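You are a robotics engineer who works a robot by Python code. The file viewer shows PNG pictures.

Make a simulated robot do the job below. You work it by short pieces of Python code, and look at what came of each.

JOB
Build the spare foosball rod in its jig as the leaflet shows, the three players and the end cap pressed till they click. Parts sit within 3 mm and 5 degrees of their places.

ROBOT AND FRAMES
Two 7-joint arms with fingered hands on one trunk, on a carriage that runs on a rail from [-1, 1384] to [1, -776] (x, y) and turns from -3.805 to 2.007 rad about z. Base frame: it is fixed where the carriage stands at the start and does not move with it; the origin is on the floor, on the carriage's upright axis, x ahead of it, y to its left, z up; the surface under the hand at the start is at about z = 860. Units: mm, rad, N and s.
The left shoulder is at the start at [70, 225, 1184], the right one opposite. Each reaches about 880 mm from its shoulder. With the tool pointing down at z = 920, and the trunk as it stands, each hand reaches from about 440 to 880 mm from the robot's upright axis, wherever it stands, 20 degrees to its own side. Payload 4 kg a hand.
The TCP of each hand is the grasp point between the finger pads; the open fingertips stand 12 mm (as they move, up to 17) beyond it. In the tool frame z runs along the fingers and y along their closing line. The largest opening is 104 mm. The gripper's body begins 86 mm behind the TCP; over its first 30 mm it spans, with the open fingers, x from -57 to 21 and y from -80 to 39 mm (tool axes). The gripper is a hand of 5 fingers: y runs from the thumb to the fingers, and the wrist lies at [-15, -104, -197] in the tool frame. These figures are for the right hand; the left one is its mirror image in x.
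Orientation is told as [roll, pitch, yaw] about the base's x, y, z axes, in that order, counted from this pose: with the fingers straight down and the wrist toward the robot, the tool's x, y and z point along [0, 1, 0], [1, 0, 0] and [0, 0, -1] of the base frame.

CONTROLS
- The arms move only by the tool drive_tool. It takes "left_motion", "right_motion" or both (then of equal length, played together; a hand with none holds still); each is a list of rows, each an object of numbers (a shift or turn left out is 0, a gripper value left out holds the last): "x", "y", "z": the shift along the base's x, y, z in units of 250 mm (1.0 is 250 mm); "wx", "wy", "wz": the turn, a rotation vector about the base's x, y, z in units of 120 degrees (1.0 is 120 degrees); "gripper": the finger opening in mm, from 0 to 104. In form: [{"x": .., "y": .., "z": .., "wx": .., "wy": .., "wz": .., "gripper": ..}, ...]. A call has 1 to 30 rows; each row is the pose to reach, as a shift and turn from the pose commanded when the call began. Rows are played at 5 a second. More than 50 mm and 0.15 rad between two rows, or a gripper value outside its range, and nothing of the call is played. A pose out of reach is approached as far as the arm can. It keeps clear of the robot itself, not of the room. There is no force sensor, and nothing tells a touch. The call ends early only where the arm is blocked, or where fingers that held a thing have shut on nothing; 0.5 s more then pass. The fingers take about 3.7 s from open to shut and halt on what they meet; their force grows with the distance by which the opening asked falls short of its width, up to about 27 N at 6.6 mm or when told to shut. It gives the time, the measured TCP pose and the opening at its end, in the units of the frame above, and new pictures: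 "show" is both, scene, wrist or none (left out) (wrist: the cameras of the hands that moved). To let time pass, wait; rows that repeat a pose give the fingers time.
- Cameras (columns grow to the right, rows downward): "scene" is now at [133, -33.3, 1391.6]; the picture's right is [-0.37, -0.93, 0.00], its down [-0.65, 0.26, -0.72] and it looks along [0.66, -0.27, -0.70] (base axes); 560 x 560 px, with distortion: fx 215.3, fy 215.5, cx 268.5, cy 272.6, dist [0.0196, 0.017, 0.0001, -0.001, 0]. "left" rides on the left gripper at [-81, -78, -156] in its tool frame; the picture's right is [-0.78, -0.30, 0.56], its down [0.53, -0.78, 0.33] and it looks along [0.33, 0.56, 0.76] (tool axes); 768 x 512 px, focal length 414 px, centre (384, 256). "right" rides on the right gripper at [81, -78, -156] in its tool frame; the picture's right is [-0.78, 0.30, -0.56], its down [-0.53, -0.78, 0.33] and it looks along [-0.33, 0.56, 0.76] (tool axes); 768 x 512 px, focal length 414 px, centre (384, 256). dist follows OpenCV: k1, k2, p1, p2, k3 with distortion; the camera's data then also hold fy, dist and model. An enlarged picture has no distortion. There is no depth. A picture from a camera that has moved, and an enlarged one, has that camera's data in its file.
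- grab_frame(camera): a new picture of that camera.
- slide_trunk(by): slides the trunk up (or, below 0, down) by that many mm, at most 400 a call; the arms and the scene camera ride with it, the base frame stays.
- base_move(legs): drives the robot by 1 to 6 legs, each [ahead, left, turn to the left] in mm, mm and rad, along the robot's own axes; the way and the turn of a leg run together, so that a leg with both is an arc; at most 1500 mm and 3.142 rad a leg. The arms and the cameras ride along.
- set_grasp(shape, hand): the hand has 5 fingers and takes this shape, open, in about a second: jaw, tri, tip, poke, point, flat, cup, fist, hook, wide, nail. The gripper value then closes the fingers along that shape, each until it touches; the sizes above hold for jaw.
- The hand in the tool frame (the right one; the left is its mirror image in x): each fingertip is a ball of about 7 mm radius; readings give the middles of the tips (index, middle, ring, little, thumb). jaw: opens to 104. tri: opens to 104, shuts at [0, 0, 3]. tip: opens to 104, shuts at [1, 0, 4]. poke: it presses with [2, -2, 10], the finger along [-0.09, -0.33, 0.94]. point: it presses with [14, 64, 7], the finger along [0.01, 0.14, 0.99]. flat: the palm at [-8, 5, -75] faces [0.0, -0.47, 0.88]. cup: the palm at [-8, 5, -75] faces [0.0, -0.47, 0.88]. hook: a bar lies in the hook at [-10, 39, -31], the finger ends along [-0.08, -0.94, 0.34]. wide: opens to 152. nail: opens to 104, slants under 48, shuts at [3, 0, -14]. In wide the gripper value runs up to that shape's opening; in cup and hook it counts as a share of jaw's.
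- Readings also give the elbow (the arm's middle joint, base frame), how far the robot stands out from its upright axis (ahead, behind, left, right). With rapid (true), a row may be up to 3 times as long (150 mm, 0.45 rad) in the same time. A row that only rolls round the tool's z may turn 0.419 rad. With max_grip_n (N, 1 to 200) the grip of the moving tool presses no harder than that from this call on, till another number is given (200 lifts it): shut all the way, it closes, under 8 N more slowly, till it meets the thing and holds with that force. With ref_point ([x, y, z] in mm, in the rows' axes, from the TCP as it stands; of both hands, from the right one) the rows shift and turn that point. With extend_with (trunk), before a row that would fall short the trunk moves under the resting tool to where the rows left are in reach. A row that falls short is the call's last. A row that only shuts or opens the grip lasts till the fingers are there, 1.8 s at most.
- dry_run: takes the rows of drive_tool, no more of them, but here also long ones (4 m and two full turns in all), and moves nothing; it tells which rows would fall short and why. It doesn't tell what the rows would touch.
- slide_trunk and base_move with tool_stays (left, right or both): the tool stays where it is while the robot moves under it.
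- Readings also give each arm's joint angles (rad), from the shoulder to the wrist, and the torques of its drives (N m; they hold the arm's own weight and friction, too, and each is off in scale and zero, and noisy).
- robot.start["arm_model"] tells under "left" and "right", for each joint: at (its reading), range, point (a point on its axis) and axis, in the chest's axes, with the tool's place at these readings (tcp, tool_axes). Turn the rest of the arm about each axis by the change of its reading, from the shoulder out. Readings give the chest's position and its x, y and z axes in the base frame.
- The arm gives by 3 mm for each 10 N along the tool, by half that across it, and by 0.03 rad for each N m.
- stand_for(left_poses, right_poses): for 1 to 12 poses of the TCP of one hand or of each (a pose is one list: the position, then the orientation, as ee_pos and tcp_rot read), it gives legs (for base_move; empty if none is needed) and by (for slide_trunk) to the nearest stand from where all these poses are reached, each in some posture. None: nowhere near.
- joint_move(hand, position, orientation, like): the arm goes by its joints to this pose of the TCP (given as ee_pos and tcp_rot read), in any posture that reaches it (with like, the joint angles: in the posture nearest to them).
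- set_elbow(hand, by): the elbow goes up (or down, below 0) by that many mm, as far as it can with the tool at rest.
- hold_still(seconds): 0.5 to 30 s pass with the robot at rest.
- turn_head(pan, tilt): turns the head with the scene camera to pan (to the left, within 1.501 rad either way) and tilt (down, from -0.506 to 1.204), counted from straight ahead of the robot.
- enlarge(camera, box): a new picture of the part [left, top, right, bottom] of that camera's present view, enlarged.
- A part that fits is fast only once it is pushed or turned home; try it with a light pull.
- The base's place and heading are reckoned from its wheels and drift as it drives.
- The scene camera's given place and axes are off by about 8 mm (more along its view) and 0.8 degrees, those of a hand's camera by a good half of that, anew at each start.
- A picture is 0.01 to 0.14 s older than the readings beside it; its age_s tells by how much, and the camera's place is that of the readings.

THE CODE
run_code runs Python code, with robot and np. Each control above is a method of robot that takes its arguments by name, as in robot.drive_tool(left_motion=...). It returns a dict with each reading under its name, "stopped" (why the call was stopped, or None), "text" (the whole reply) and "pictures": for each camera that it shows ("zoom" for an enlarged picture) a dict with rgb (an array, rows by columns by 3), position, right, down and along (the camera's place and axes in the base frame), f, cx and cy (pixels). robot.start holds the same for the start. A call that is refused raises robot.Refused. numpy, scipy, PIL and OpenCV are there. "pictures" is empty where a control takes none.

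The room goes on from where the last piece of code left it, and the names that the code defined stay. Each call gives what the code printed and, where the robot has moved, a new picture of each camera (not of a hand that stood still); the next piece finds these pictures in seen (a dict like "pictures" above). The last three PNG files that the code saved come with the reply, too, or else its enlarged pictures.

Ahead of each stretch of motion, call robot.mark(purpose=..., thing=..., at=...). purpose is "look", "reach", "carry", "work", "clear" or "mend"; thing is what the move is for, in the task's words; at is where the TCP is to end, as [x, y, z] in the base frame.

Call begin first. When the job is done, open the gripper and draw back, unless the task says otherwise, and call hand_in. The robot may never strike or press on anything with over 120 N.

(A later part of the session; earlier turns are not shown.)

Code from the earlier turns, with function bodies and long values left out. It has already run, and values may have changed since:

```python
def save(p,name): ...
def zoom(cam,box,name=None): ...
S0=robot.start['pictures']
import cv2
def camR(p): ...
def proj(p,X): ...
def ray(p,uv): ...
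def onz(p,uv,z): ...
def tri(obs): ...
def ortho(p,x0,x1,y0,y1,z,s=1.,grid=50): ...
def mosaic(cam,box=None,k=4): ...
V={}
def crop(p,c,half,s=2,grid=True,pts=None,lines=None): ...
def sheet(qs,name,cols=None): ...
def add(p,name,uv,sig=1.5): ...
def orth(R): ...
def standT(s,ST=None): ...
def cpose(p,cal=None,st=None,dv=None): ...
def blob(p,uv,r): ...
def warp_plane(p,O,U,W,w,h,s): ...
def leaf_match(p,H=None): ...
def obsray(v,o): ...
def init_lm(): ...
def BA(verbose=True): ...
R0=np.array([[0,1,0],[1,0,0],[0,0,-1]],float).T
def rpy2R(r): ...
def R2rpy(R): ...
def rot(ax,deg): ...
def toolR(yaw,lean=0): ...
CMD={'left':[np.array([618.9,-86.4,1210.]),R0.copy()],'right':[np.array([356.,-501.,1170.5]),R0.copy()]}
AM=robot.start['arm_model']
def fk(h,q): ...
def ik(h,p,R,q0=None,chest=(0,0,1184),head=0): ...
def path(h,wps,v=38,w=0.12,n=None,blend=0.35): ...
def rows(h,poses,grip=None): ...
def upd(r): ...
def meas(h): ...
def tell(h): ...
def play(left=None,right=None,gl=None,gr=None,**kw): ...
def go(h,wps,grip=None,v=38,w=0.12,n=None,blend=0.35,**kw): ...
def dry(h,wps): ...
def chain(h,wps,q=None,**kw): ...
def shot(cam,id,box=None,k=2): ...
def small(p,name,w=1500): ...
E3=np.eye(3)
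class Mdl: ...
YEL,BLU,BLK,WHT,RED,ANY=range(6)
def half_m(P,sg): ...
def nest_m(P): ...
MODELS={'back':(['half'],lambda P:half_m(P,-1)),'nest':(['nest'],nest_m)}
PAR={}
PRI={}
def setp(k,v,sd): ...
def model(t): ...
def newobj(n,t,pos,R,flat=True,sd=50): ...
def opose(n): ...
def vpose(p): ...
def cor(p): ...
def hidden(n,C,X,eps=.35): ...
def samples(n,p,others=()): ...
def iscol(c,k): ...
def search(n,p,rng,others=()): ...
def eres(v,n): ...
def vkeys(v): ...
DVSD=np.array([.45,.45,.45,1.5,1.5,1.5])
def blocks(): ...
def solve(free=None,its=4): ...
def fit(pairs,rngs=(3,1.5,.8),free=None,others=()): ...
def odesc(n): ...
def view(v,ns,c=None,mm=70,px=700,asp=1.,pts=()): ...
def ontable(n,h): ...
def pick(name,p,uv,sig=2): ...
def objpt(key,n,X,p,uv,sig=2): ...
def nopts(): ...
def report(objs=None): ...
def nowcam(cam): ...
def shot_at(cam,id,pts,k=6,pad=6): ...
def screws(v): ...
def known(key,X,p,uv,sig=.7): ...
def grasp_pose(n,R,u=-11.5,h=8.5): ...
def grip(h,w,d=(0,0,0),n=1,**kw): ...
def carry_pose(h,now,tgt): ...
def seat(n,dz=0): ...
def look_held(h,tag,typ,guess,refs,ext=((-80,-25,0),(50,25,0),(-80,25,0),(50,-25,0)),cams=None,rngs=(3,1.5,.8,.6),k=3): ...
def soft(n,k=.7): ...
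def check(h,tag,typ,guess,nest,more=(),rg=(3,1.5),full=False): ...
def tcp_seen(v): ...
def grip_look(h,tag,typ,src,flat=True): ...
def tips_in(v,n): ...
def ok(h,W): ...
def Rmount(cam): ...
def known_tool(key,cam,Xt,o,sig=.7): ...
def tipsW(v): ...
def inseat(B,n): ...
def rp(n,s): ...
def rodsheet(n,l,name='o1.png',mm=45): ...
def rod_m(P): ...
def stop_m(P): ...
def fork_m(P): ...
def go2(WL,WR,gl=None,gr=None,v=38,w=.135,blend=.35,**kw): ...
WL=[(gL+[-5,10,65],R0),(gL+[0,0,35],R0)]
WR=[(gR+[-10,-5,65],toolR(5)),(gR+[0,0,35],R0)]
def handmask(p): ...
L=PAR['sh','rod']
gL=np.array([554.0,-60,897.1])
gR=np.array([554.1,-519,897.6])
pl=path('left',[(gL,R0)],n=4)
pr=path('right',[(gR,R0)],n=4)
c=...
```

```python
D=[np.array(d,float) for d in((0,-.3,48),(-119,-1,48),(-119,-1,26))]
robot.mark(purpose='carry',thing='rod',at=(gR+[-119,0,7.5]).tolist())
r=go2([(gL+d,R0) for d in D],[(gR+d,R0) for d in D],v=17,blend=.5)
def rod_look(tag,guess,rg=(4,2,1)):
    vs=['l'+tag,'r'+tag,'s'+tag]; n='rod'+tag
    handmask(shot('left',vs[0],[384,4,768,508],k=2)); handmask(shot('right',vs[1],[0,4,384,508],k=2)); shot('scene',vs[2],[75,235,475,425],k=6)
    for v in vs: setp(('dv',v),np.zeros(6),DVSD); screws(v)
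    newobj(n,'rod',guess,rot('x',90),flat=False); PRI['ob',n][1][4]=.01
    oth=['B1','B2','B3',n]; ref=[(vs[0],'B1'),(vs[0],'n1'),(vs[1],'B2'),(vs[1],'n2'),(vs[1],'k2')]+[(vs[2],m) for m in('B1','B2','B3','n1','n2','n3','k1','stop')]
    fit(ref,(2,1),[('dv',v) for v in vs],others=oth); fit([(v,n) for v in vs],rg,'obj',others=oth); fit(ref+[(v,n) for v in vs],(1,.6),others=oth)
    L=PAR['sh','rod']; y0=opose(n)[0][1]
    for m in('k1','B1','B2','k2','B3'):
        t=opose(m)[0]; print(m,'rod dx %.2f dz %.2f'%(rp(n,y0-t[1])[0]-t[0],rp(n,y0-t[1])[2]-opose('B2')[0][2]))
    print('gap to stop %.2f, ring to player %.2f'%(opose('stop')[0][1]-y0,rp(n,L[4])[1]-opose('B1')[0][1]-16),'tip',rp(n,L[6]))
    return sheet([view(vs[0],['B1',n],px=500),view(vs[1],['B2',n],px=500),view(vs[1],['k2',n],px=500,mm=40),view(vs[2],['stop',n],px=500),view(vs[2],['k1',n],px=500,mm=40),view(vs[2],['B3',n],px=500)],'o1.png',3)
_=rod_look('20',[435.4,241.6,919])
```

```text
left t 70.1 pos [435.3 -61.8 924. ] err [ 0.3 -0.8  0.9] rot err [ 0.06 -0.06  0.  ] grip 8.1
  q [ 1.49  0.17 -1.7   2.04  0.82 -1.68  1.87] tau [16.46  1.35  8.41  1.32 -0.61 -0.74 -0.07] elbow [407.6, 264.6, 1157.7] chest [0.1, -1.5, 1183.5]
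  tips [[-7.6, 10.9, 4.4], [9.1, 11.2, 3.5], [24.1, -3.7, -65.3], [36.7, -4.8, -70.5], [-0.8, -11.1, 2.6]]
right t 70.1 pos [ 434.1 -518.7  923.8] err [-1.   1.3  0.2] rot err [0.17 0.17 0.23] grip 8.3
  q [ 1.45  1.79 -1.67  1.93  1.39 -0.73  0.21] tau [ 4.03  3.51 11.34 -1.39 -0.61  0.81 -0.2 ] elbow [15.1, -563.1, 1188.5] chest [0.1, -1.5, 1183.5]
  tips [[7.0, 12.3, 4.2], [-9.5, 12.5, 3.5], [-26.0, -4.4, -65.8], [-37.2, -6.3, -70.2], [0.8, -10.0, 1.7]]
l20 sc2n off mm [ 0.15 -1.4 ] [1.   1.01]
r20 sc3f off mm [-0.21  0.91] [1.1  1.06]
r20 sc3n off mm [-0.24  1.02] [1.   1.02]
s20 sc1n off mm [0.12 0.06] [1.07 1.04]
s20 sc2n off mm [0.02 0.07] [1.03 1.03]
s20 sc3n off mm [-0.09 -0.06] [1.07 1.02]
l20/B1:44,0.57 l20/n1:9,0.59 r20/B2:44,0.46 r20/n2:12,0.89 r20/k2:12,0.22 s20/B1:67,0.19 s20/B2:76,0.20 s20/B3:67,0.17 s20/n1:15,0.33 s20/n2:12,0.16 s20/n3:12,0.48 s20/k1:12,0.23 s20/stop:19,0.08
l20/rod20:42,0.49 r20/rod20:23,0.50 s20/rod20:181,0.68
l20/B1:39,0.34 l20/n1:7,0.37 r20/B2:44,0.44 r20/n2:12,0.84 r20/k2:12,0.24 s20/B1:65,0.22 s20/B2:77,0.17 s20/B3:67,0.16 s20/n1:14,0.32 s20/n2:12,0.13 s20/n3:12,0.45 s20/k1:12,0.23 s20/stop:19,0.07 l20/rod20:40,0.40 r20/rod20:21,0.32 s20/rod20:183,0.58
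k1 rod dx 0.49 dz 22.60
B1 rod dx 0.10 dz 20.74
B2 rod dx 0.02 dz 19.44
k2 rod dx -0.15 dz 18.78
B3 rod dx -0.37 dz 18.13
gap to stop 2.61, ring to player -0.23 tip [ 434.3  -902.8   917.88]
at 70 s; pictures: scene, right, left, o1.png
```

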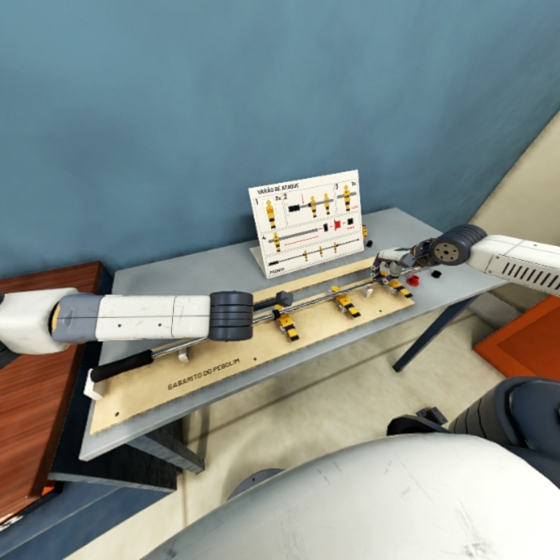

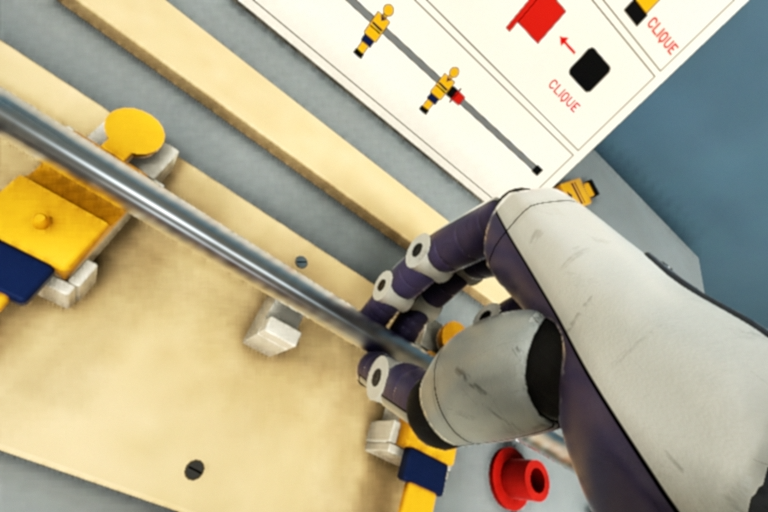

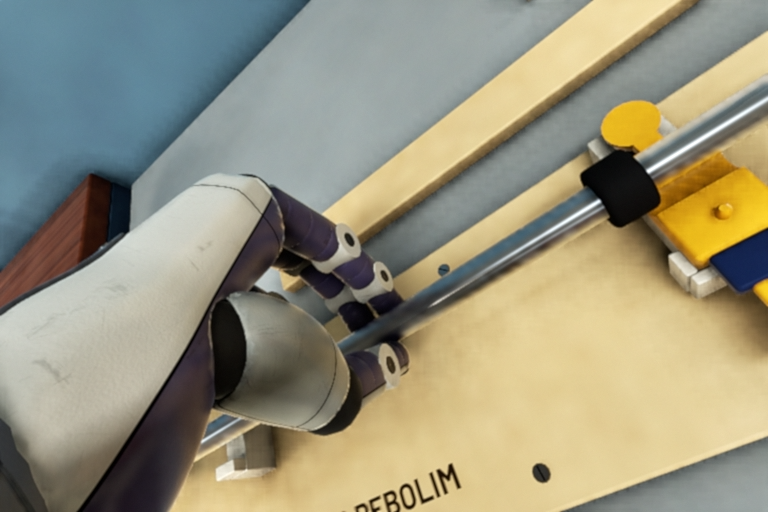

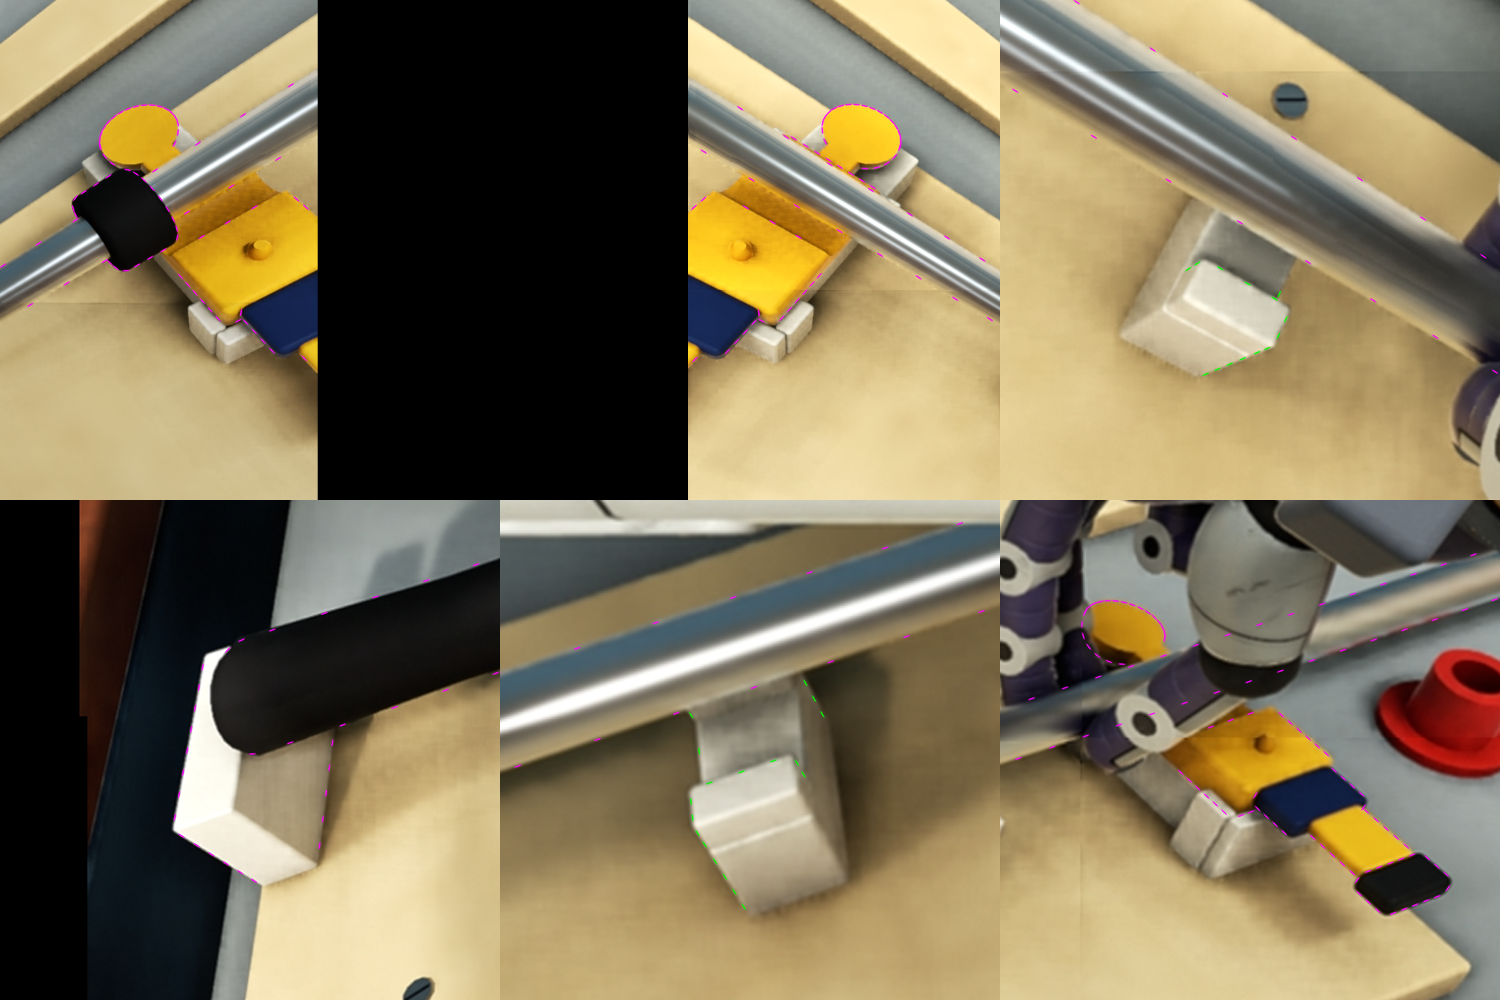

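```python
cl,cr=CMD['left'][0],CMD['right'][0]
S=[(1.1,16),(1.4,12),(1.4,8),(1.4,4.5),(1.7,1.8),(2.0,.4),(2.0,-.9)]
r=play(left=[(cl+[-.3,dy,dz-21.7],R0) for dy,dz in S],right=[(cr+[.2,dy,dz-18.5],R0) for dy,dz in S])
_=rod_look('21',[435.4,243.4,902])
```

```text
left t 71.8 pos [435.1 -59.8 903.3] err [ 0.4 -0.8  2.8] rot err [ 0.06 -0.06  0.  ] grip 8.1
  q [ 1.45  0.17 -1.74  2.03  0.76 -1.66  1.88] tau [16.24  0.97  7.96  1.5  -0.57 -0.79 -0.08] elbow [403.7, 265.4, 1139.4] chest [-0.1, -1.4, 1183.5]
  tips [[-7.6, 10.9, 4.4], [9.1, 11.2, 3.5], [24.1, -3.7, -65.3], [36.7, -4.8, -70.5], [-0.8, -11.1, 2.6]]
right t 71.8 pos [ 435.  -517.9  904.2] err [-0.3  0.1  0. ] rot err [0.06 0.17 0.23] grip 8.3
  q [ 1.42  1.77 -1.7   1.92  1.35 -0.67  0.24] tau [ 4.44  4.31 11.07 -1.71 -0.57  0.79 -0.31] elbow [24.5, -563.3, 1188.8] chest [-0.1, -1.4, 1183.5]
  tips [[7.0, 12.3, 4.2], [-9.5, 12.5, 3.5], [-26.0, -4.4, -65.8], [-37.2, -6.3, -70.2], [0.8, -10.0, 1.7]]
l21 sc2f off mm [ 0.92 -0.02] [1.07 1.03]
l21 sc2n off mm [1.14 0.19] [1.   1.01]
r21 sc3f off mm [0.28 0.52] [1.09 1.04]
r21 sc3n off mm [0.33 0.54] [1.   1.01]
s21 sc1n off mm [0.08 0.14] [1.07 1.03]
s21 sc2n off mm [0.03 0.08] [1.03 1.03]
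s21 sc3f off mm [-0.07  0.08] [1.08 1.03]
s21 sc3n off mm [-0.11  0.03] [1.08 1.03]
l21/B1:47,0.42 l21/n1:14,0.73 r21/B2:49,0.55 r21/n2:20,0.91 r21/k2:19,0.34 s21/B1:54,0.23 s21/B2:84,0.32 s21/B3:62,0.27 s21/n1:14,0.32 s21/n2:19,0.27 s21/n3:15,0.24 s21/k1:17,0.28 s21/stop:24,0.10
l21/rod21:38,0.32 r21/rod21:21,0.41 s21/rod21:167,0.44
l21/B1:43,0.35 l21/n1:13,0.57 r21/B2:46,0.49 r21/n2:20,0.64 r21/k2:19,0.37 s21/B1:54,0.22 s21/B2:84,0.27 s21/B3:62,0.24 s21/n1:14,0.31 s21/n2:18,0.14 s21/n3:15,0.15 s21/k1:17,0.21 s21/stop:24,0.09 l21/rod21:39,0.23 r21/rod21:21,0.27 s21/rod21:161,0.39
k1 rod dx -0.55 dz -0.03
B1 rod dx -0.02 dz -0.06
B2 rod dx 0.48 dz -0.09
k2 rod dx 0.68 dz -0.10
B3 rod dx 0.67 dz -0.11
gap to stop 1.25, ring to player 1.07 tip [ 436.54 -901.38  901.9 ]
at 72 s; pictures: scene, right, left, o1.png
```

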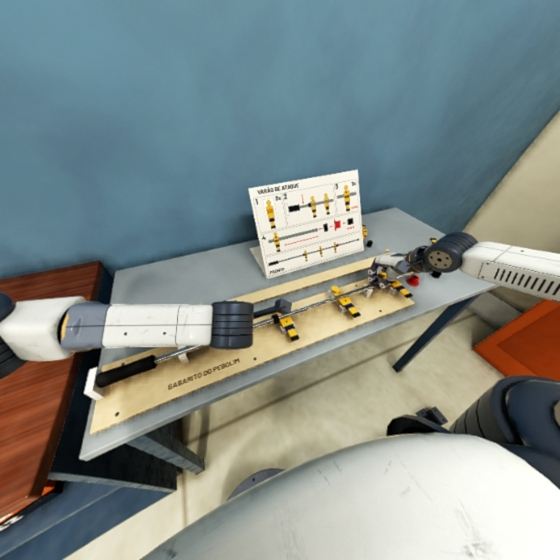

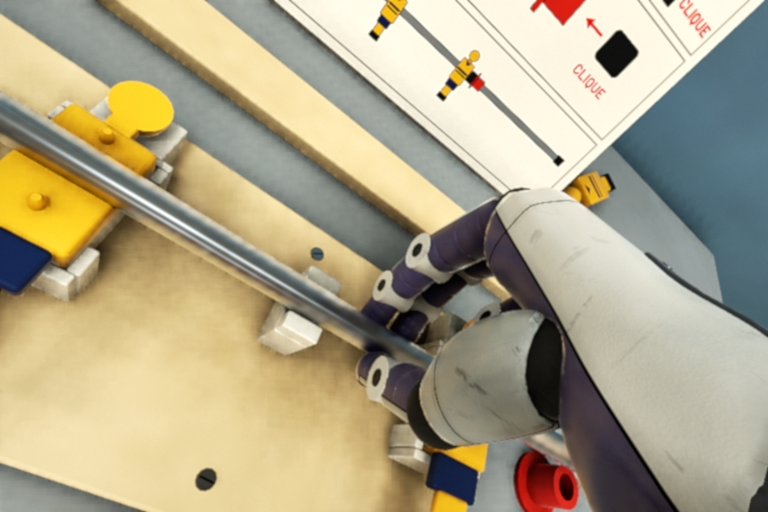

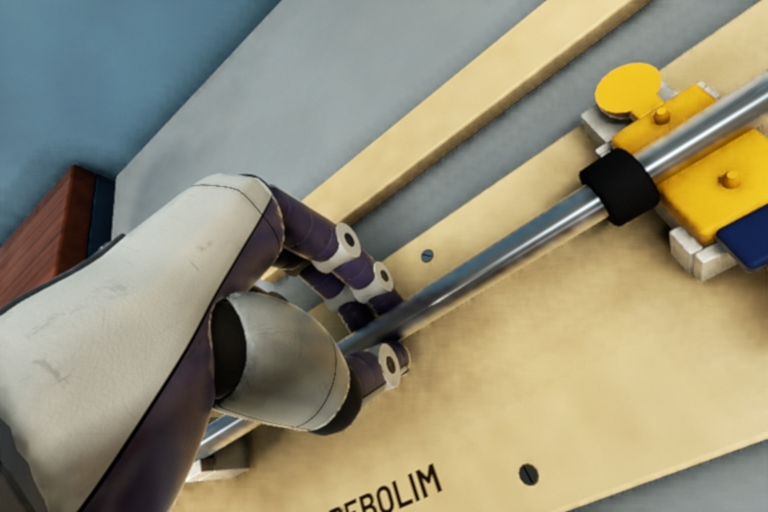

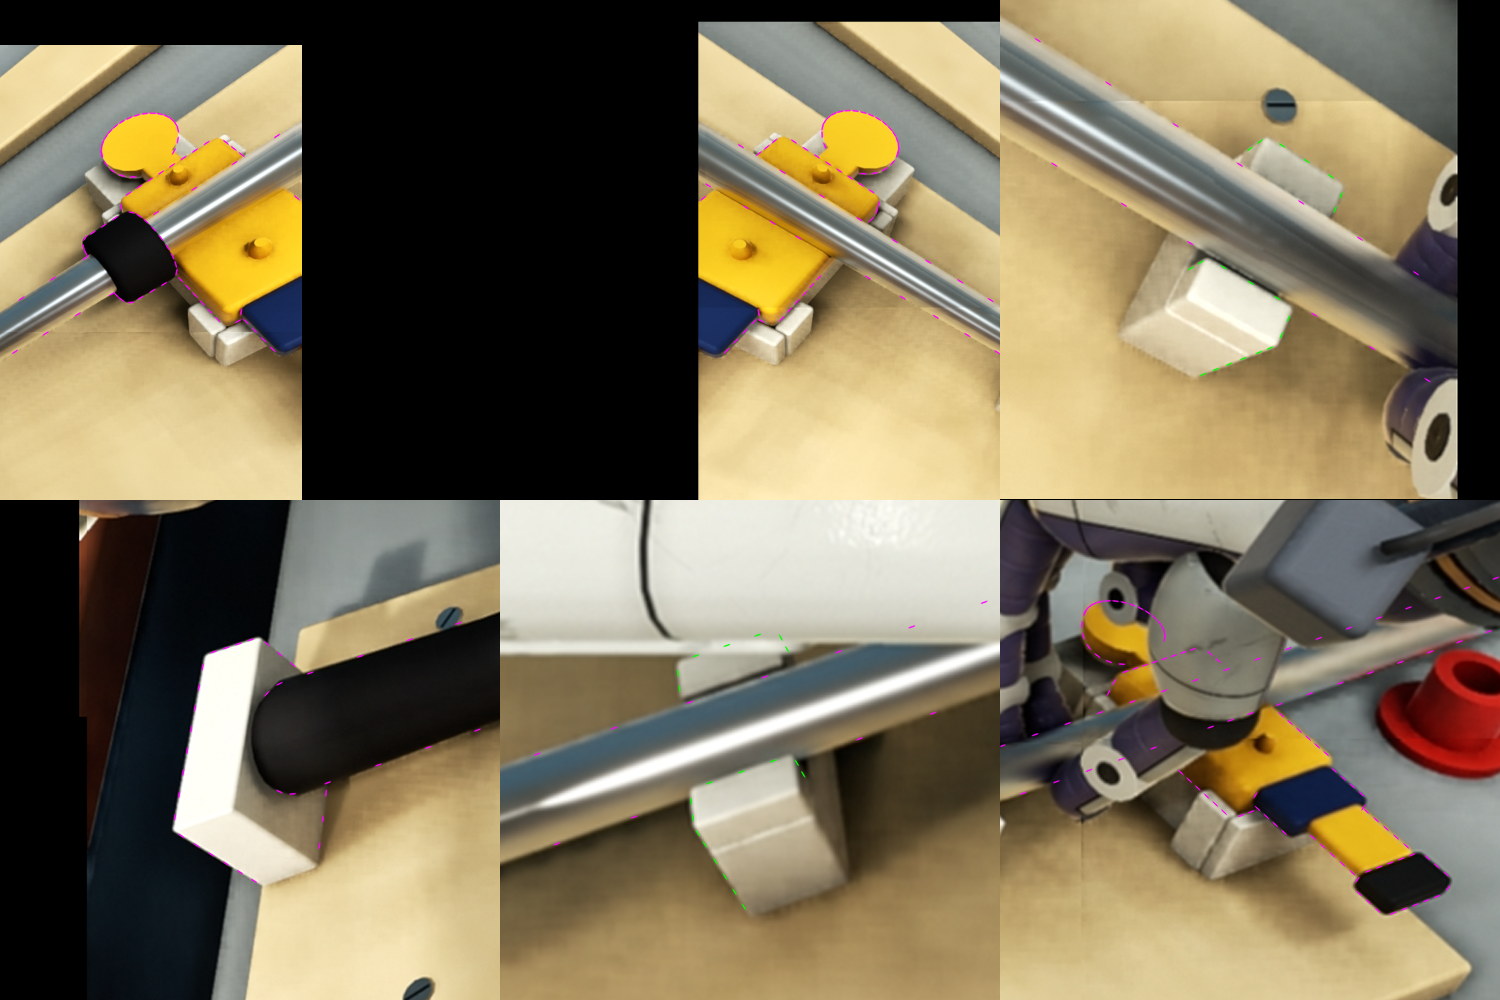

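```python
s0=cor(V['s0'])
save(ortho(s0,380,790,-990,-630,872,3.2,20),'o1.png')
shot('right','r21b',[440,120,700,512],k=4)
save(ortho(cor(V['r21b']),380,790,-830,-630,872,3.2,20),'o2.png')
```

```text
at 72 s; pictures: o1.png, o2.png
```

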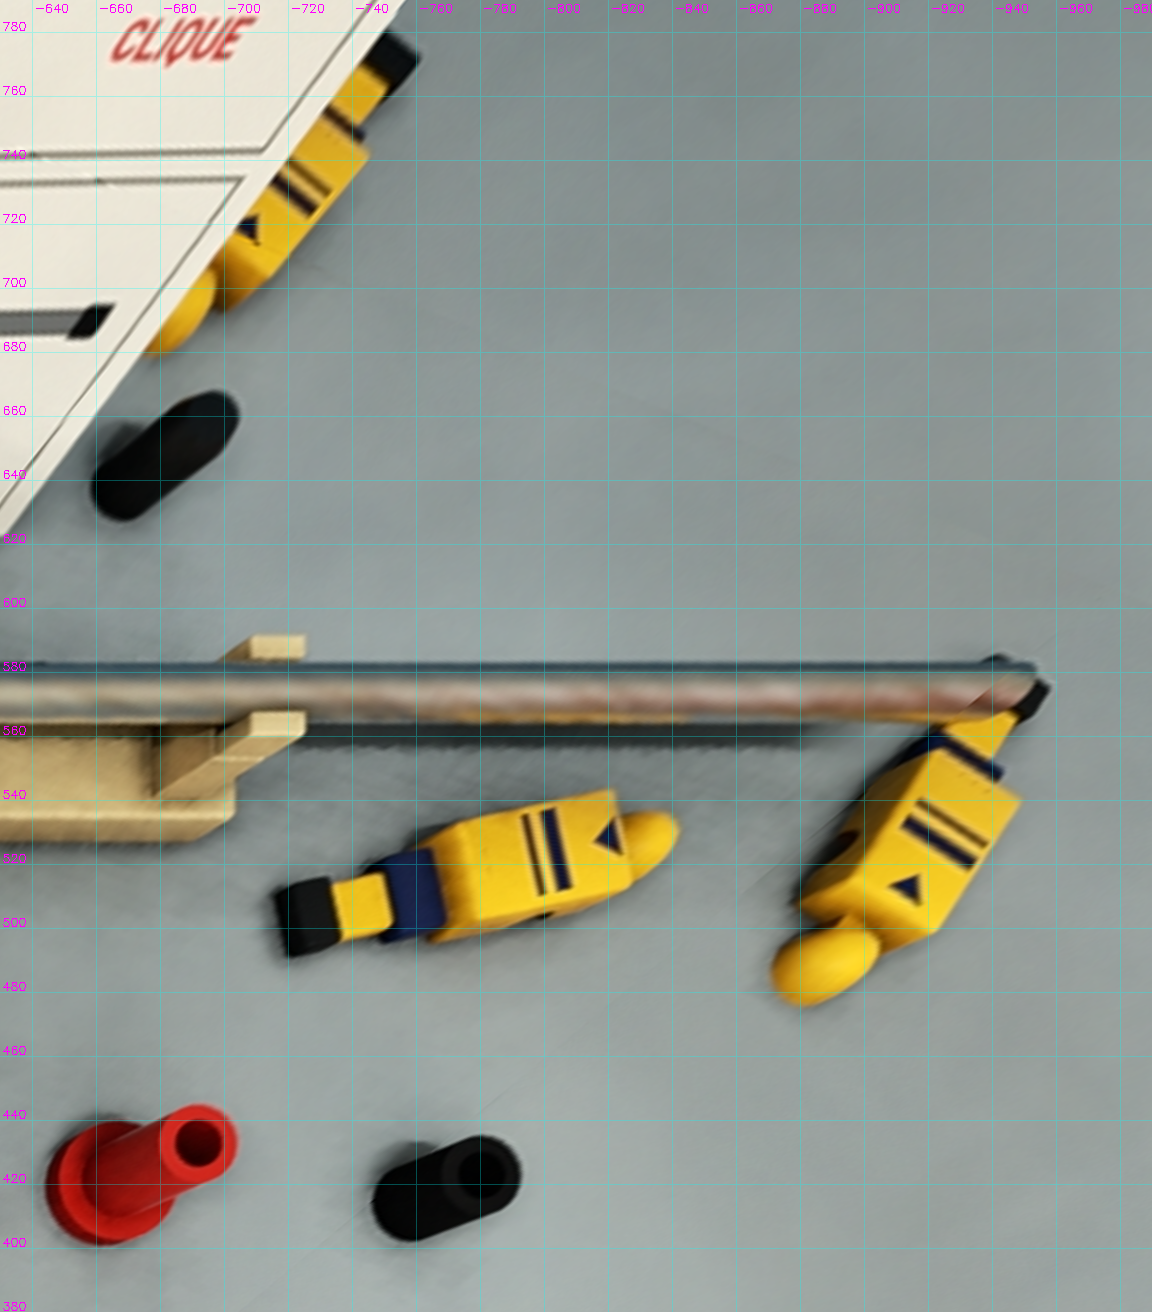

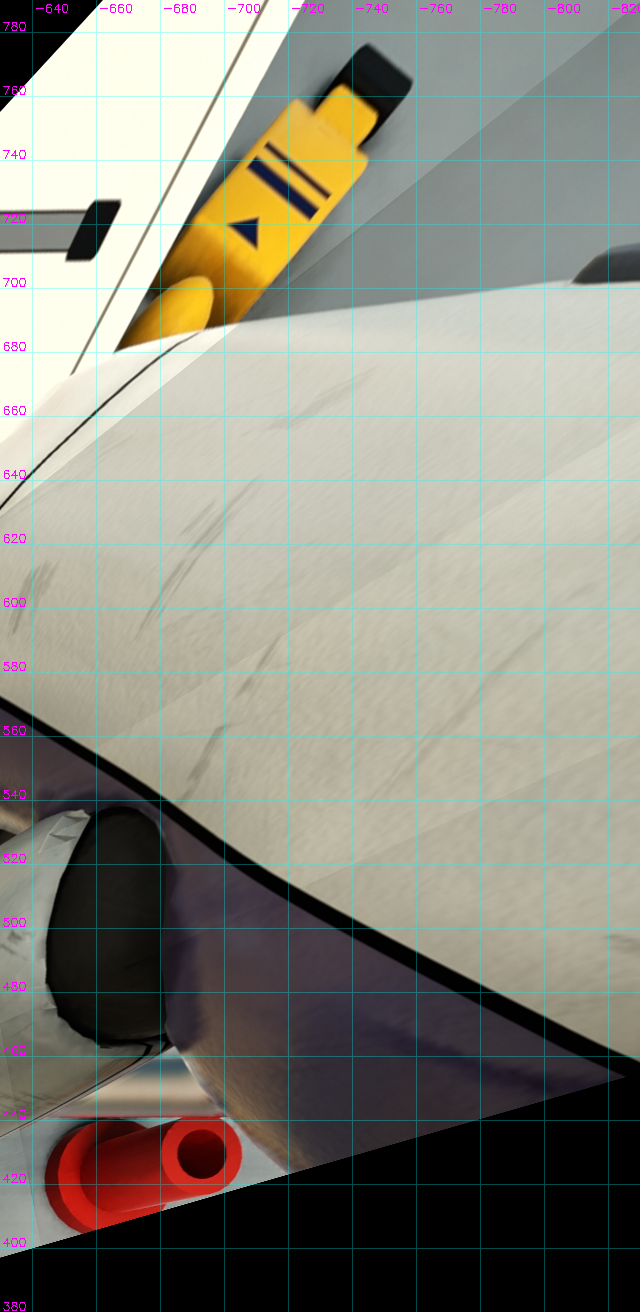

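```python
def front_m(P,Q):
    m=half_m(P,1); t=P[3]; a,b,c,d,w,ta,tb,tw=Q
    for u in(a,b,c,d): m.line([u,-w,t],[u,w,t],E3[2],5,YEL)
    for s in(-1,1): m.line([a,s*w,t],[b,s*w,t],E3[2],1,YEL); m.line([ta,0,t],[tb,s*tw,t],E3[2],3,YEL)
    m.line([tb,-tw,t],[tb,tw,t],E3[2],3,YEL); return m
def ring_m(P):
    R,H,r=P; m=Mdl(); m.cyl((0,0),R,0,H,.6,5,36,BLK); return m
def bush_m(P):
    Rf,Hf,R,H,r=P; m=Mdl(); m.cyl((0,0),Rf,0,Hf,.3,1,44,RED); m.cyl((0,0),R,Hf,H,.3,5,0,RED); m.rim([0,0,H],R,1,.3,32,RED); m.rim([0,0,H],r,1,0,20,RED,kind=1); m.rim([0,0,0],r,-1,0,20,RED,kind=1); return m
def cap_m(P):
    R,H,r=P; m=Mdl(); m.cyl((0,0),R,0,H-r,0,6,0,BLK); m.rim([0,0,0],R,-1,.4,28,BLK); m.rim([0,0,H],R,1,r,28,BLK); return m
MODELS.update(front=(['half','str'],front_m),ring=(['ring'],ring_m),bush=(['bush'],bush_m),cap=(['cap'],cap_m))
setp(('sh','str'),[-2,2,-6.5,-4.5,12.5,12,19,6],1.5); setp(('sh','ring'),[12.4,16,7.6],1); setp(('sh','bush'),[18.5,3,12,24,7.6],2); setp(('sh','cap'),[9.5,21,2],1.5)
zt=PAR['z','table'][0]
for n,t,(x,y,a) in (('f1','front',(524.5,-803,-78)),('f2','front',(527,-923,148)),('f3','front',(731.5,-718,141)),('ring0','ring',(421,-775.5,0)),('bush0','bush',(426.5,-677.5,0)),('cap0','cap',(649,-683,0))):
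    newobj(n,t,[x,y,zt],rot('z',a)); ontable(n,lambda:0)
    if t!='front': PRI['ob',n][1][5]=.01
V['r21b']['id']='r21b'; setp(('dv','r21b'),PAR['dv','r21'],DVSD*.3); handmask(V['r21b'])
pairs=[('s0',n) for n in('f1','f2','f3','ring0','bush0','cap0')]+[('r21b','f3'),('r21b','bush0'),('r0','bush0'),('s18','f1'),('s18','f2'),('s18','ring0'),('s18','bush0')]
fit(pairs,(2.5,1.5),'obj'); fit(pairs,(1.2,.8,.6))
report(['f1','f2','f3','ring0','bush0','cap0']); print([(n,PAR['lm',n]) for n in('lf_bl','lf_br','lf_tl','lf_tr')])
_=sheet([view(v,[n],px=375,mm=m) for v,n,m in(('s0','f1',90),('s0','f2',90),('r21b','f3',70),('s0','ring0',30),('s0','bush0',35),('r0','bush0',30),('r21b','bush0',35),('s0','cap0',25))],'o1.png',4)
```

```text
s0/f1:101,0.71 s0/f2:94,0.74 s0/f3:57,1.12 s0/ring0:46,0.18 s0/bush0:82,0.57 s0/cap0:40,1.21 r21b/f3:80,0.99 r21b/bush0:39,2.57 r0/bush0:84,0.82 s18/f1:102,0.76 s18/f2:69,0.75 s18/ring0:46,0.21 s18/bush0:82,0.67
s0/f1:104,0.31 s0/f2:90,0.27 s0/f3:57,0.23 s0/ring0:46,0.06 s0/bush0:82,0.10 s0/cap0:40,0.26 r21b/f3:79,0.44 r21b/bush0:38,0.22 r0/bush0:84,0.13 s18/f1:104,0.26 s18/f2:71,0.27 s18/ring0:46,0.06 s18/bush0:82,0.13
('cal', 'scene') [ -4.36   1.13 -10.16  14.03  -1.24  -0.55] +- [0.34 0.43 0.42 0.62 0.6  0.52]
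('cal', 'left') [ 1.29 -0.28  3.89 -2.11  7.39  5.03] +- [0.26 0.25 0.36 0.73 0.74 0.68]
('cal', 'right') [-3.46 -5.15  5.63 -2.36 10.98  1.7 ] +- [0.29 0.18 0.34 0.61 0.57 0.56]
('st', 0) [0. 0. 0.] +- [0. 0. 0.]
('z', 'board') [871.6] +- [0.4]
('z', 'table') [859.7] +- [0.4]
('sh', 'half') [-29.91  19.97  15.96  12.56 -44.56  12.56   6.13 -63.44   8.78   4.15 -74.65  10.66   6.13  33.99  11.03   7.15   1.88] +- 
('sh', 'nest') [-34.87 -30.96  19.81  16.75  20.97 -20.22  14.15  21.03  23.67   9.6   45.78  14.86   4.37  17.79] +- 
('sh', 'rod') [ 109.43   15.09    6.97  404.45  420.47   12.41 1143.63] +- 
('sh', 'stop') [24.96 13.84 44.48] +- 
('sh', 'fork') [14.85  7.82 22.95  8.01 31.91] +- 
('sh', 'str') [-5.3  -0.82 -8.96 -5.33 12.73  9.64 16.68  7.  ] +- 
('sh', 'ring') [12.32 16.4   7.6 ] +- 
('sh', 'bush') [18.8   4.26 11.94 24.05  7.13] +- 
('sh', 'cap') [10.09 22.83  3.26] +- 
f1 [ 524.64 -805.59  859.7 ] rpy [  0.    -0.   -77.64] +- [0.3  0.36 0.4  0.   0.   0.09]
f2 [ 523.79 -920.16  859.7 ] rpy [  0.     0.   147.12] +- [0.35 0.44 0.4  0.   0.   0.14]
f3 [ 729.29 -715.54  859.69] rpy [ -0.    -0.   140.31] +- [0.36 0.36 0.4  0.   0.   0.08]
ring0 [ 420.61 -774.38  859.7 ] rpy [ 0.  0. -0.] +- [0.29 0.36 0.4  0.   0.   0.01]
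bush0 [ 425.89 -676.66  859.68] rpy [-0.  0. -0.] +- [0.24 0.25 0.4  0.   0.   0.01]
cap0 [ 648.57 -682.47  859.7 ] rpy [-0. -0. -0.] +- [0.36 0.41 0.4  0.   0.   0.01]
[('lf_bl', array([ 621.93, -219.45,  864.66])), ('lf_br', array([ 632.62, -641.46,  862.4 ])), ('lf_tl', array([ 773.11, -216.74, 1124.02])), ('lf_tr', array([ 778.71, -636.13, 1124.69]))]
at 72 s; pictures: o1.png
```

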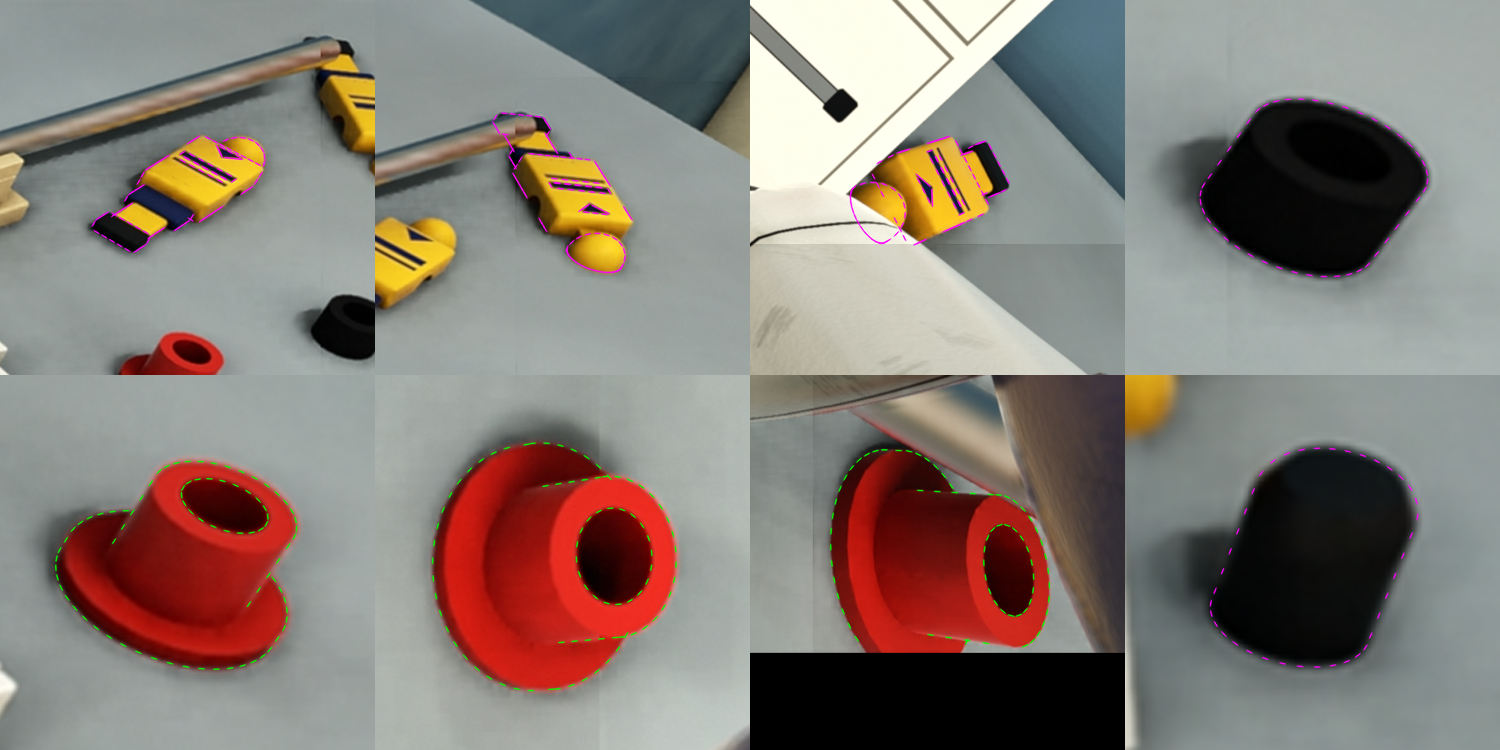

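```python
setp(('sh','str'),[-4.8,-.8,-9.2,-7.2,12.7,9.6,16.7,7],1.); fit(pairs,(.7,.5)); print(PAR['sh','str'])
s0=cor(V['s0']); sA=dict(S0['scene'],cam='scene',id='s0',stand=0)
print('table corners',onz(s0,(2660,668),860),onz(s0,(1952,262),860)); print('wall foot',onz(s0,(2370,860),0),onz(s0,(2530,990),0),'orange',onz(s0,(2395,1100),0),onz(s0,(2580,1270),0),'leg',onz(s0,(1955,1240),0))
def best(h,p,R,chest,head=0):
    out=[]
    for seed in ([1.3,.3,-1.5,1.4,.8,-1.5,1.5],[1.4,1.2,-1.5,1.5,1.5,-1,0],[1.4,1.4,-1.6,1.3,2.3,-1.4,-2],[1.6,.5,-1.7,1.6,0,-1.7,2.6],[1.6,.5,-1.7,1.6,-.8,-1.7,2.6]):
        q,e,pts=ik(h,p,R,seed,chest,head); lo,hi=np.array(AM[h]['range']).T; out.append((e+.001*np.abs(q-seed).sum(),q,pts[3],np.minimum(q-lo,hi-q).min()))
    return min(out,key=lambda o:o[0])
def fp(n,u=-17): t,R=opose(n); return t+R@[u,0,12]
for Y0,Z in((-330,1184),(-400,1184),(-400,1260)):
    print(Y0,Z)
    for nm,p,R in (('f1',fp('f1'),toolR(12.4,-10)),('n1',(418,-195,914),toolR(90,-10)),('f2',fp('f2'),toolR(-123,-10)),('n2',(418,-385,914),toolR(90,-10)),('f2b',fp('f2'),toolR(57,0)),('n2b',(418,-385,914),toolR(-90,0)),('f3',fp('f3'),toolR(50,0)),('n3',(418,-575,914),toolR(-90,0)),('n3up',(418,-575,960),toolR(-90,0))):
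        e,q,el,mg=best('right',p,R,(0,Y0,Z)); print(' ',nm,'e %.1f'%e,q,el,'margin %.2f'%mg)
```

```text
s0/f1:104,0.36 s0/f2:95,0.23 s0/f3:57,0.28 s0/ring0:46,0.05 s0/bush0:82,0.10 s0/cap0:40,0.25 r21b/f3:79,0.47 r21b/bush0:38,0.22 r0/bush0:84,0.13 s18/f1:104,0.31 s18/f2:75,0.29 s18/ring0:46,0.06 s18/bush0:82,0.13
[-5.42 -0.95 -9.08 -5.48 12.73  9.48 16.57  6.99]
table corners [  320.09 -1035.55   860.  ] [  864.63 -1034.79   860.  ]
wall foot [  542.02 -1880.26     0.  ] [  334.53 -1868.37     0.  ] orange [  298.04 -1574.11     0.  ] [   99.03 -1565.58     0.  ] leg [ 362.58 -988.86    0.  ]
-330 1184
  f1 e 0.0 [ 1.26  1.46 -1.58  1.83  1.06 -0.68  0.35] [ 125.41 -890.6  1165.63] margin 0.68
  n1 e 0.0 [ 1.36  0.25 -1.58  1.88  1.14 -0.94  0.07] [ 396.87 -620.07 1113.58] margin 0.64
  f2 e 0.0 [ 1.28  0.85 -1.37  0.76  0.94 -1.84  1.95] [ 299.28 -798.58 1119.71] margin 0.16
  n2 e 0.0 [ 1.34  0.84 -1.55  2.17  1.36 -0.86 -0.3 ] [ 304.65 -795.54 1128.19] margin 0.34
  f2b e 0.0 [ 1.32  1.1  -1.61  0.59  2.39 -1.36 -1.68] [ 235.13 -849.84 1141.17] margin 0.47
  n2b e 0.0 [ 2.22 -0.25 -2.46  1.82  2.2  -1.22  2.98] [ 338.65 -458.7  1369.99] margin 0.02
  f3 e 12.3 [ 1.41  0.44 -2.06  0.12 -0.38  1.15  1.72] [ 379.19 -685.32 1125.24] margin 0.09
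  n3 e 0.0 [ 1.59  0.76 -1.84  2.14  1.33 -1.99  2.96] [ 330.56 -774.41 1183.65] margin 0.02
  n3up e 0.0 [ 1.76  0.76 -1.87  2.17  1.47 -1.99  2.95] [ 327.16 -774.32 1226.48] margin 0.02
-400 1184
  f1 e 0.0 [ 1.22  1.37 -1.53  1.96  0.86 -0.81  0.61] [ 151.7  -954.37 1154.4 ] margin 0.55
  n1 e 0.0 [ 1.37  0.04 -1.59  1.69  1.14 -0.94  0.1 ] [ 403.82 -619.99 1116.39] margin 0.45
  f2 e 0.0 [ 1.25  0.87 -1.35  1.    1.   -1.97  2.15] [ 294.39 -871.55 1114.03] margin 0.04
  n2 e 0.0 [ 1.35  0.62 -1.56  2.1   1.24 -0.9  -0.11] [ 351.04 -806.42 1119.67] margin 0.41
  f2b e 0.0 [ 1.36  1.24 -1.66  1.03  2.33 -1.13 -1.45] [ 196.93 -939.79 1155.23] margin 0.53
  n2b e 0.0 [ 2.16 -0.37 -2.37  1.62  2.26 -1.34  2.98] [ 337.81 -489.78 1345.33] margin 0.02
  f3 e 0.0 [ 1.4   0.48 -1.66  0.38  2.28 -1.06 -1.2 ] [ 376.32 -764.1  1130.55] margin 0.35
  n3 e 17.2 [ 1.57  0.57 -1.8   2.04  1.43 -1.99  2.98] [ 367.33 -791.18 1180.19] margin 0.02
  n3up e 0.0 [ 2.28  0.19 -2.45  2.08  1.92 -1.35  2.98] [ 334.56 -678.08 1391.92] margin 0.02
-400 1260
  f1 e 0.0 [ 1.19  1.29 -1.72  1.85  0.65 -0.66  0.79] [ 174.32 -946.1  1214.77] margin 0.66
  n1 e 0.0 [ 1.22  0.04 -1.65  1.61  1.01 -0.86  0.05] [ 389.06 -618.54 1140.86] margin 0.44
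  f2 e 0.0 [ 1.14  0.78 -1.36  0.85  0.98 -1.81  2.16] [ 303.27 -851.26 1157.9 ] margin 0.19
  n2 e 0.0 [ 1.2   0.61 -1.63  2.02  1.09 -0.8  -0.15] [ 340.44 -802.02 1152.48] margin 0.49
  f2b e 0.0 [ 1.19  1.14 -1.65  0.89  2.45 -1.06 -1.61] [ 218.1  -925.66 1199.15] margin 0.42
  n2b e 12.5 [ 1.53 -0.09 -1.98  1.58  1.57 -1.81 -2.98] [ 406.38 -576.33 1237.25] margin 0.02
  f3 e 8.3 [ 1.3   0.34 -2.11  0.12 -0.29  1.01  1.73] [ 381.86 -721.07 1162.29] margin 0.09
  n3 e 12.6 [ 1.32  0.56 -1.75  1.97  1.19 -1.99  2.98] [ 358.88 -788.07 1182.6 ] margin 0.02
  n3up e 16.3 [ 1.47  0.57 -1.78  2.01  1.33 -1.99  2.98] [ 365.55 -791.04 1226.6 ] margin 0.02
at 72 s; pictures: none, as the robot has not moved
```

```python
LP=(('f2',fp('f2'),toolR(57,0)),('f2up',fp('f2')+[0,0,90],toolR(57,0)),('n2',(418,-385,914),toolR(-90,0)),('f3',fp('f3'),toolR(50,0)),('n1',(418,-195,914),toolR(-90,0)),('n1up',(418,-195,960),toolR(-90,0)))
RP=(('f1',fp('f1'),toolR(12.4,-10)),('n3',(418,-575,914),toolR(90,-10)),('ring',(420,-774,872),rot('x',-45)@R0),('bush',(426,-677,876),rot('x',-45)@R0),('end',(436,-925,902),rot('x',45)@R0),('home',(436,-600,902),rot('x',45)@R0),('cap',(648,-682,875),rot('x',-25)@R0),('capend',(436,-925,902),rot('x',65)@R0))
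for Y0 in(-765,):
    for h,Ps in(('left',LP),('right',RP)):
        for nm,p,R in Ps:
            e,q,el,mg=best(h,p,R,(0,Y0,1184)); print(h,nm,'e %.1f'%e,q,el,'margin %.2f'%mg)
f=lambda Ps:[list(map(float,np.r_[p,R2rpy(R)])) for _,p,R in Ps]
print(robot.stand_for(left_poses=f(LP))['text']); print(robot.stand_for(left_poses=f(LP),right_poses=f(RP[:2]))['text'])
```

```text
left f2 e 13.5 [ 1.29 -0.38 -1.57  0.94  0.81 -1.88  2.25] [ 366.26 -685.12 1099.41] margin 0.02
left f2up e 10.6 [ 1.51 -0.38 -1.57  0.98  1.03 -1.96  2.25] [ 377.57 -685.12 1165.96] margin 0.02
left n2 e 0.0 [ 1.42  1.46 -1.62  1.76  2.17 -1.23 -1.44] [ 127.9  -204.54 1174.06] margin 0.69
left f3 e 0.0 [ 1.37 -0.23 -1.52  0.35  0.75 -1.39  1.57] [ 389.81 -637.9  1119.78] margin 0.17
left n1 e 0.0 [ 1.41  1.42 -1.62  1.11  2.25 -1.6  -1.94] [ 140.46 -207.02 1171.85] margin 0.41
left n1up e 0.0 [ 1.5   1.44 -1.57  1.13  2.21 -1.7  -1.86] [ 134.53 -205.64 1179.25] margin 0.31
right f1 e 0.0 [ 1.34  0.41 -1.67  1.91  0.63 -1.46  1.32] [  379.99 -1108.82  1107.67] margin 0.54
right n3 e 0.0 [ 1.37  0.09 -1.59  1.73  1.14 -0.94  0.09] [  403.52 -1000.01  1115.45] margin 0.49
right ring e 0.0 [ 1.56 -0.17 -2.06  1.75  1.07 -1.99  1.69] [ 402.15 -915.53 1171.09] margin 0.02
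right bush e 6.0 [ 1.5  -0.38 -1.99  1.42  1.05 -1.99  1.54] [ 377.33 -846.47 1152.6 ] margin 0.02
right end e 0.0 [ 0.97  1.35 -1.49  2.27  0.58 -0.37  1.68] [  147.76 -1317.57  1132.15] margin 0.24
right home e 0.0 [ 1.35  0.25 -1.86  2.02  0.22 -1.05  2.5 ] [  394.37 -1056.01  1103.6 ] margin 0.50
right cap e 0.0 [ 1.37 -0.25 -1.69  0.85  0.71 -1.48  1.08] [ 387.8  -886.38 1118.42] margin 0.15
right capend e 0.0 [ 0.69  1.35 -1.35  2.12  0.95  0.09  1.39] [  133.1  -1317.5   1114.77] margin 0.39
legs: [[0.6, -599.0, 0.0], [0.0, 0.0, -1.047]]
by: 0.0
legs: [[0.7, -674.0, 0.0], [0.0, 0.0, -0.524]]
by: 100.0
at 72 s; pictures: scene
```

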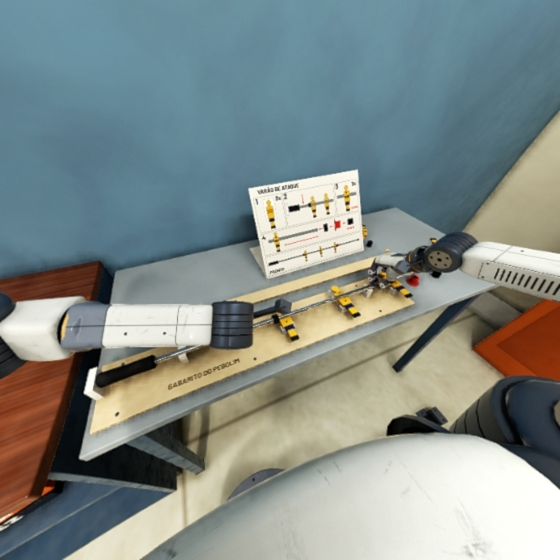

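```python
RP=(('f1',fp('f1'),toolR(12.4,-10)),('n3',(418,-575,914),toolR(90,-10)),('ring',(420,-774,872),toolR(90,-45)),('bush',(426,-677,876),toolR(90,-45)),('bushout',(385,-677,885),toolR(90,-45)),('end',(436,-925,902),toolR(0,45)),('home',(436,-600,902),toolR(0,15)),('cap',(648,-682,875),toolR(110,-40)),('capend',(436,-925,902),toolR(0,50)))
for Y0,hd in((-745,-12),):
    for h,Ps in(('left',LP),('right',RP)):
        for nm,p,R in Ps:
            e,q,el,mg=best(h,p,R,(0,Y0,1184),hd); print(h,nm,'e %.1f'%e,q,el,'margin %.2f'%mg)
print(toolR(0,45))
```

```text
left f2 e 0.0 [ 1.29 -0.22 -1.52  1.    0.83 -1.99  2.34] [ 404.11 -695.67 1093.73] margin 0.02
left f2up e 0.0 [ 1.58 -0.2  -1.67  1.07  1.2  -1.99  2.4 ] [ 419.25 -692.99 1184.43] margin 0.02
left n2 e 0.0 [ 1.34  1.79 -1.61  1.9   2.2  -1.16 -1.47] [ 134.4  -199.64 1195.55] margin 0.61
left f3 e 0.0 [ 1.34  0.19 -1.48  0.86  0.74 -1.59  1.78] [ 446.49 -564.25 1108.8 ] margin 0.42
left n1 e 0.0 [ 1.35  1.76 -1.64  1.27  2.31 -1.53 -1.96] [ 142.82 -200.13 1192.53] margin 0.48
left n1up e 0.0 [ 1.38  1.79 -1.53  1.3   2.27 -1.64 -1.87] [ 133.81 -199.58 1194.86] margin 0.37
right f1 e 0.0 [ 1.35  0.21 -1.68  1.76  0.66 -1.37  1.2 ] [  331.37 -1099.53  1108.1 ] margin 0.62
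right n3 e 0.0 [ 1.37 -0.1  -1.61  1.61  1.26 -0.91 -0.09] [ 355.3  -997.09 1117.41] margin 0.31
right ring e 0.0 [ 1.94  0.04 -2.55  2.22 -0.28 -0.84  1.36] [  338.06 -1048.44  1289.9 ] margin 0.02
right bush e 0.0 [ 1.58  0.07 -2.11  2.06  0.14 -0.87  0.69] [  353.01 -1058.53  1177.49] margin 0.45
right bushout e 0.0 [ 1.59  0.05 -2.11  2.18  0.14 -1.01  0.73] [  354.87 -1050.37  1179.11] margin 0.33
right end e 0.0 [ 1.06  1.09 -1.5   2.12  0.98 -0.41  1.26] [  111.26 -1297.49  1100.44] margin 0.40
right home e 0.0 [ 1.2  -0.12 -1.58  1.76  0.55 -1.49  1.74] [ 340.22 -985.09 1063.4 ] margin 0.28
right cap e 0.0 [ 1.34  0.02 -1.66  1.02  2.01 -0.58 -1.71] [  347.88 -1035.27  1103.15] margin 0.42
right capend e 0.0 [ 1.61  1.02 -2.19  2.09 -0.05 -0.12  2.49] [  150.58 -1294.92  1179.59] margin 0.38
[[ 0.    1.    0.  ]
 [ 0.71  0.    0.71]
 [ 0.71  0.   -0.71]]
at 72 s; pictures: none, as the robot has not moved
```

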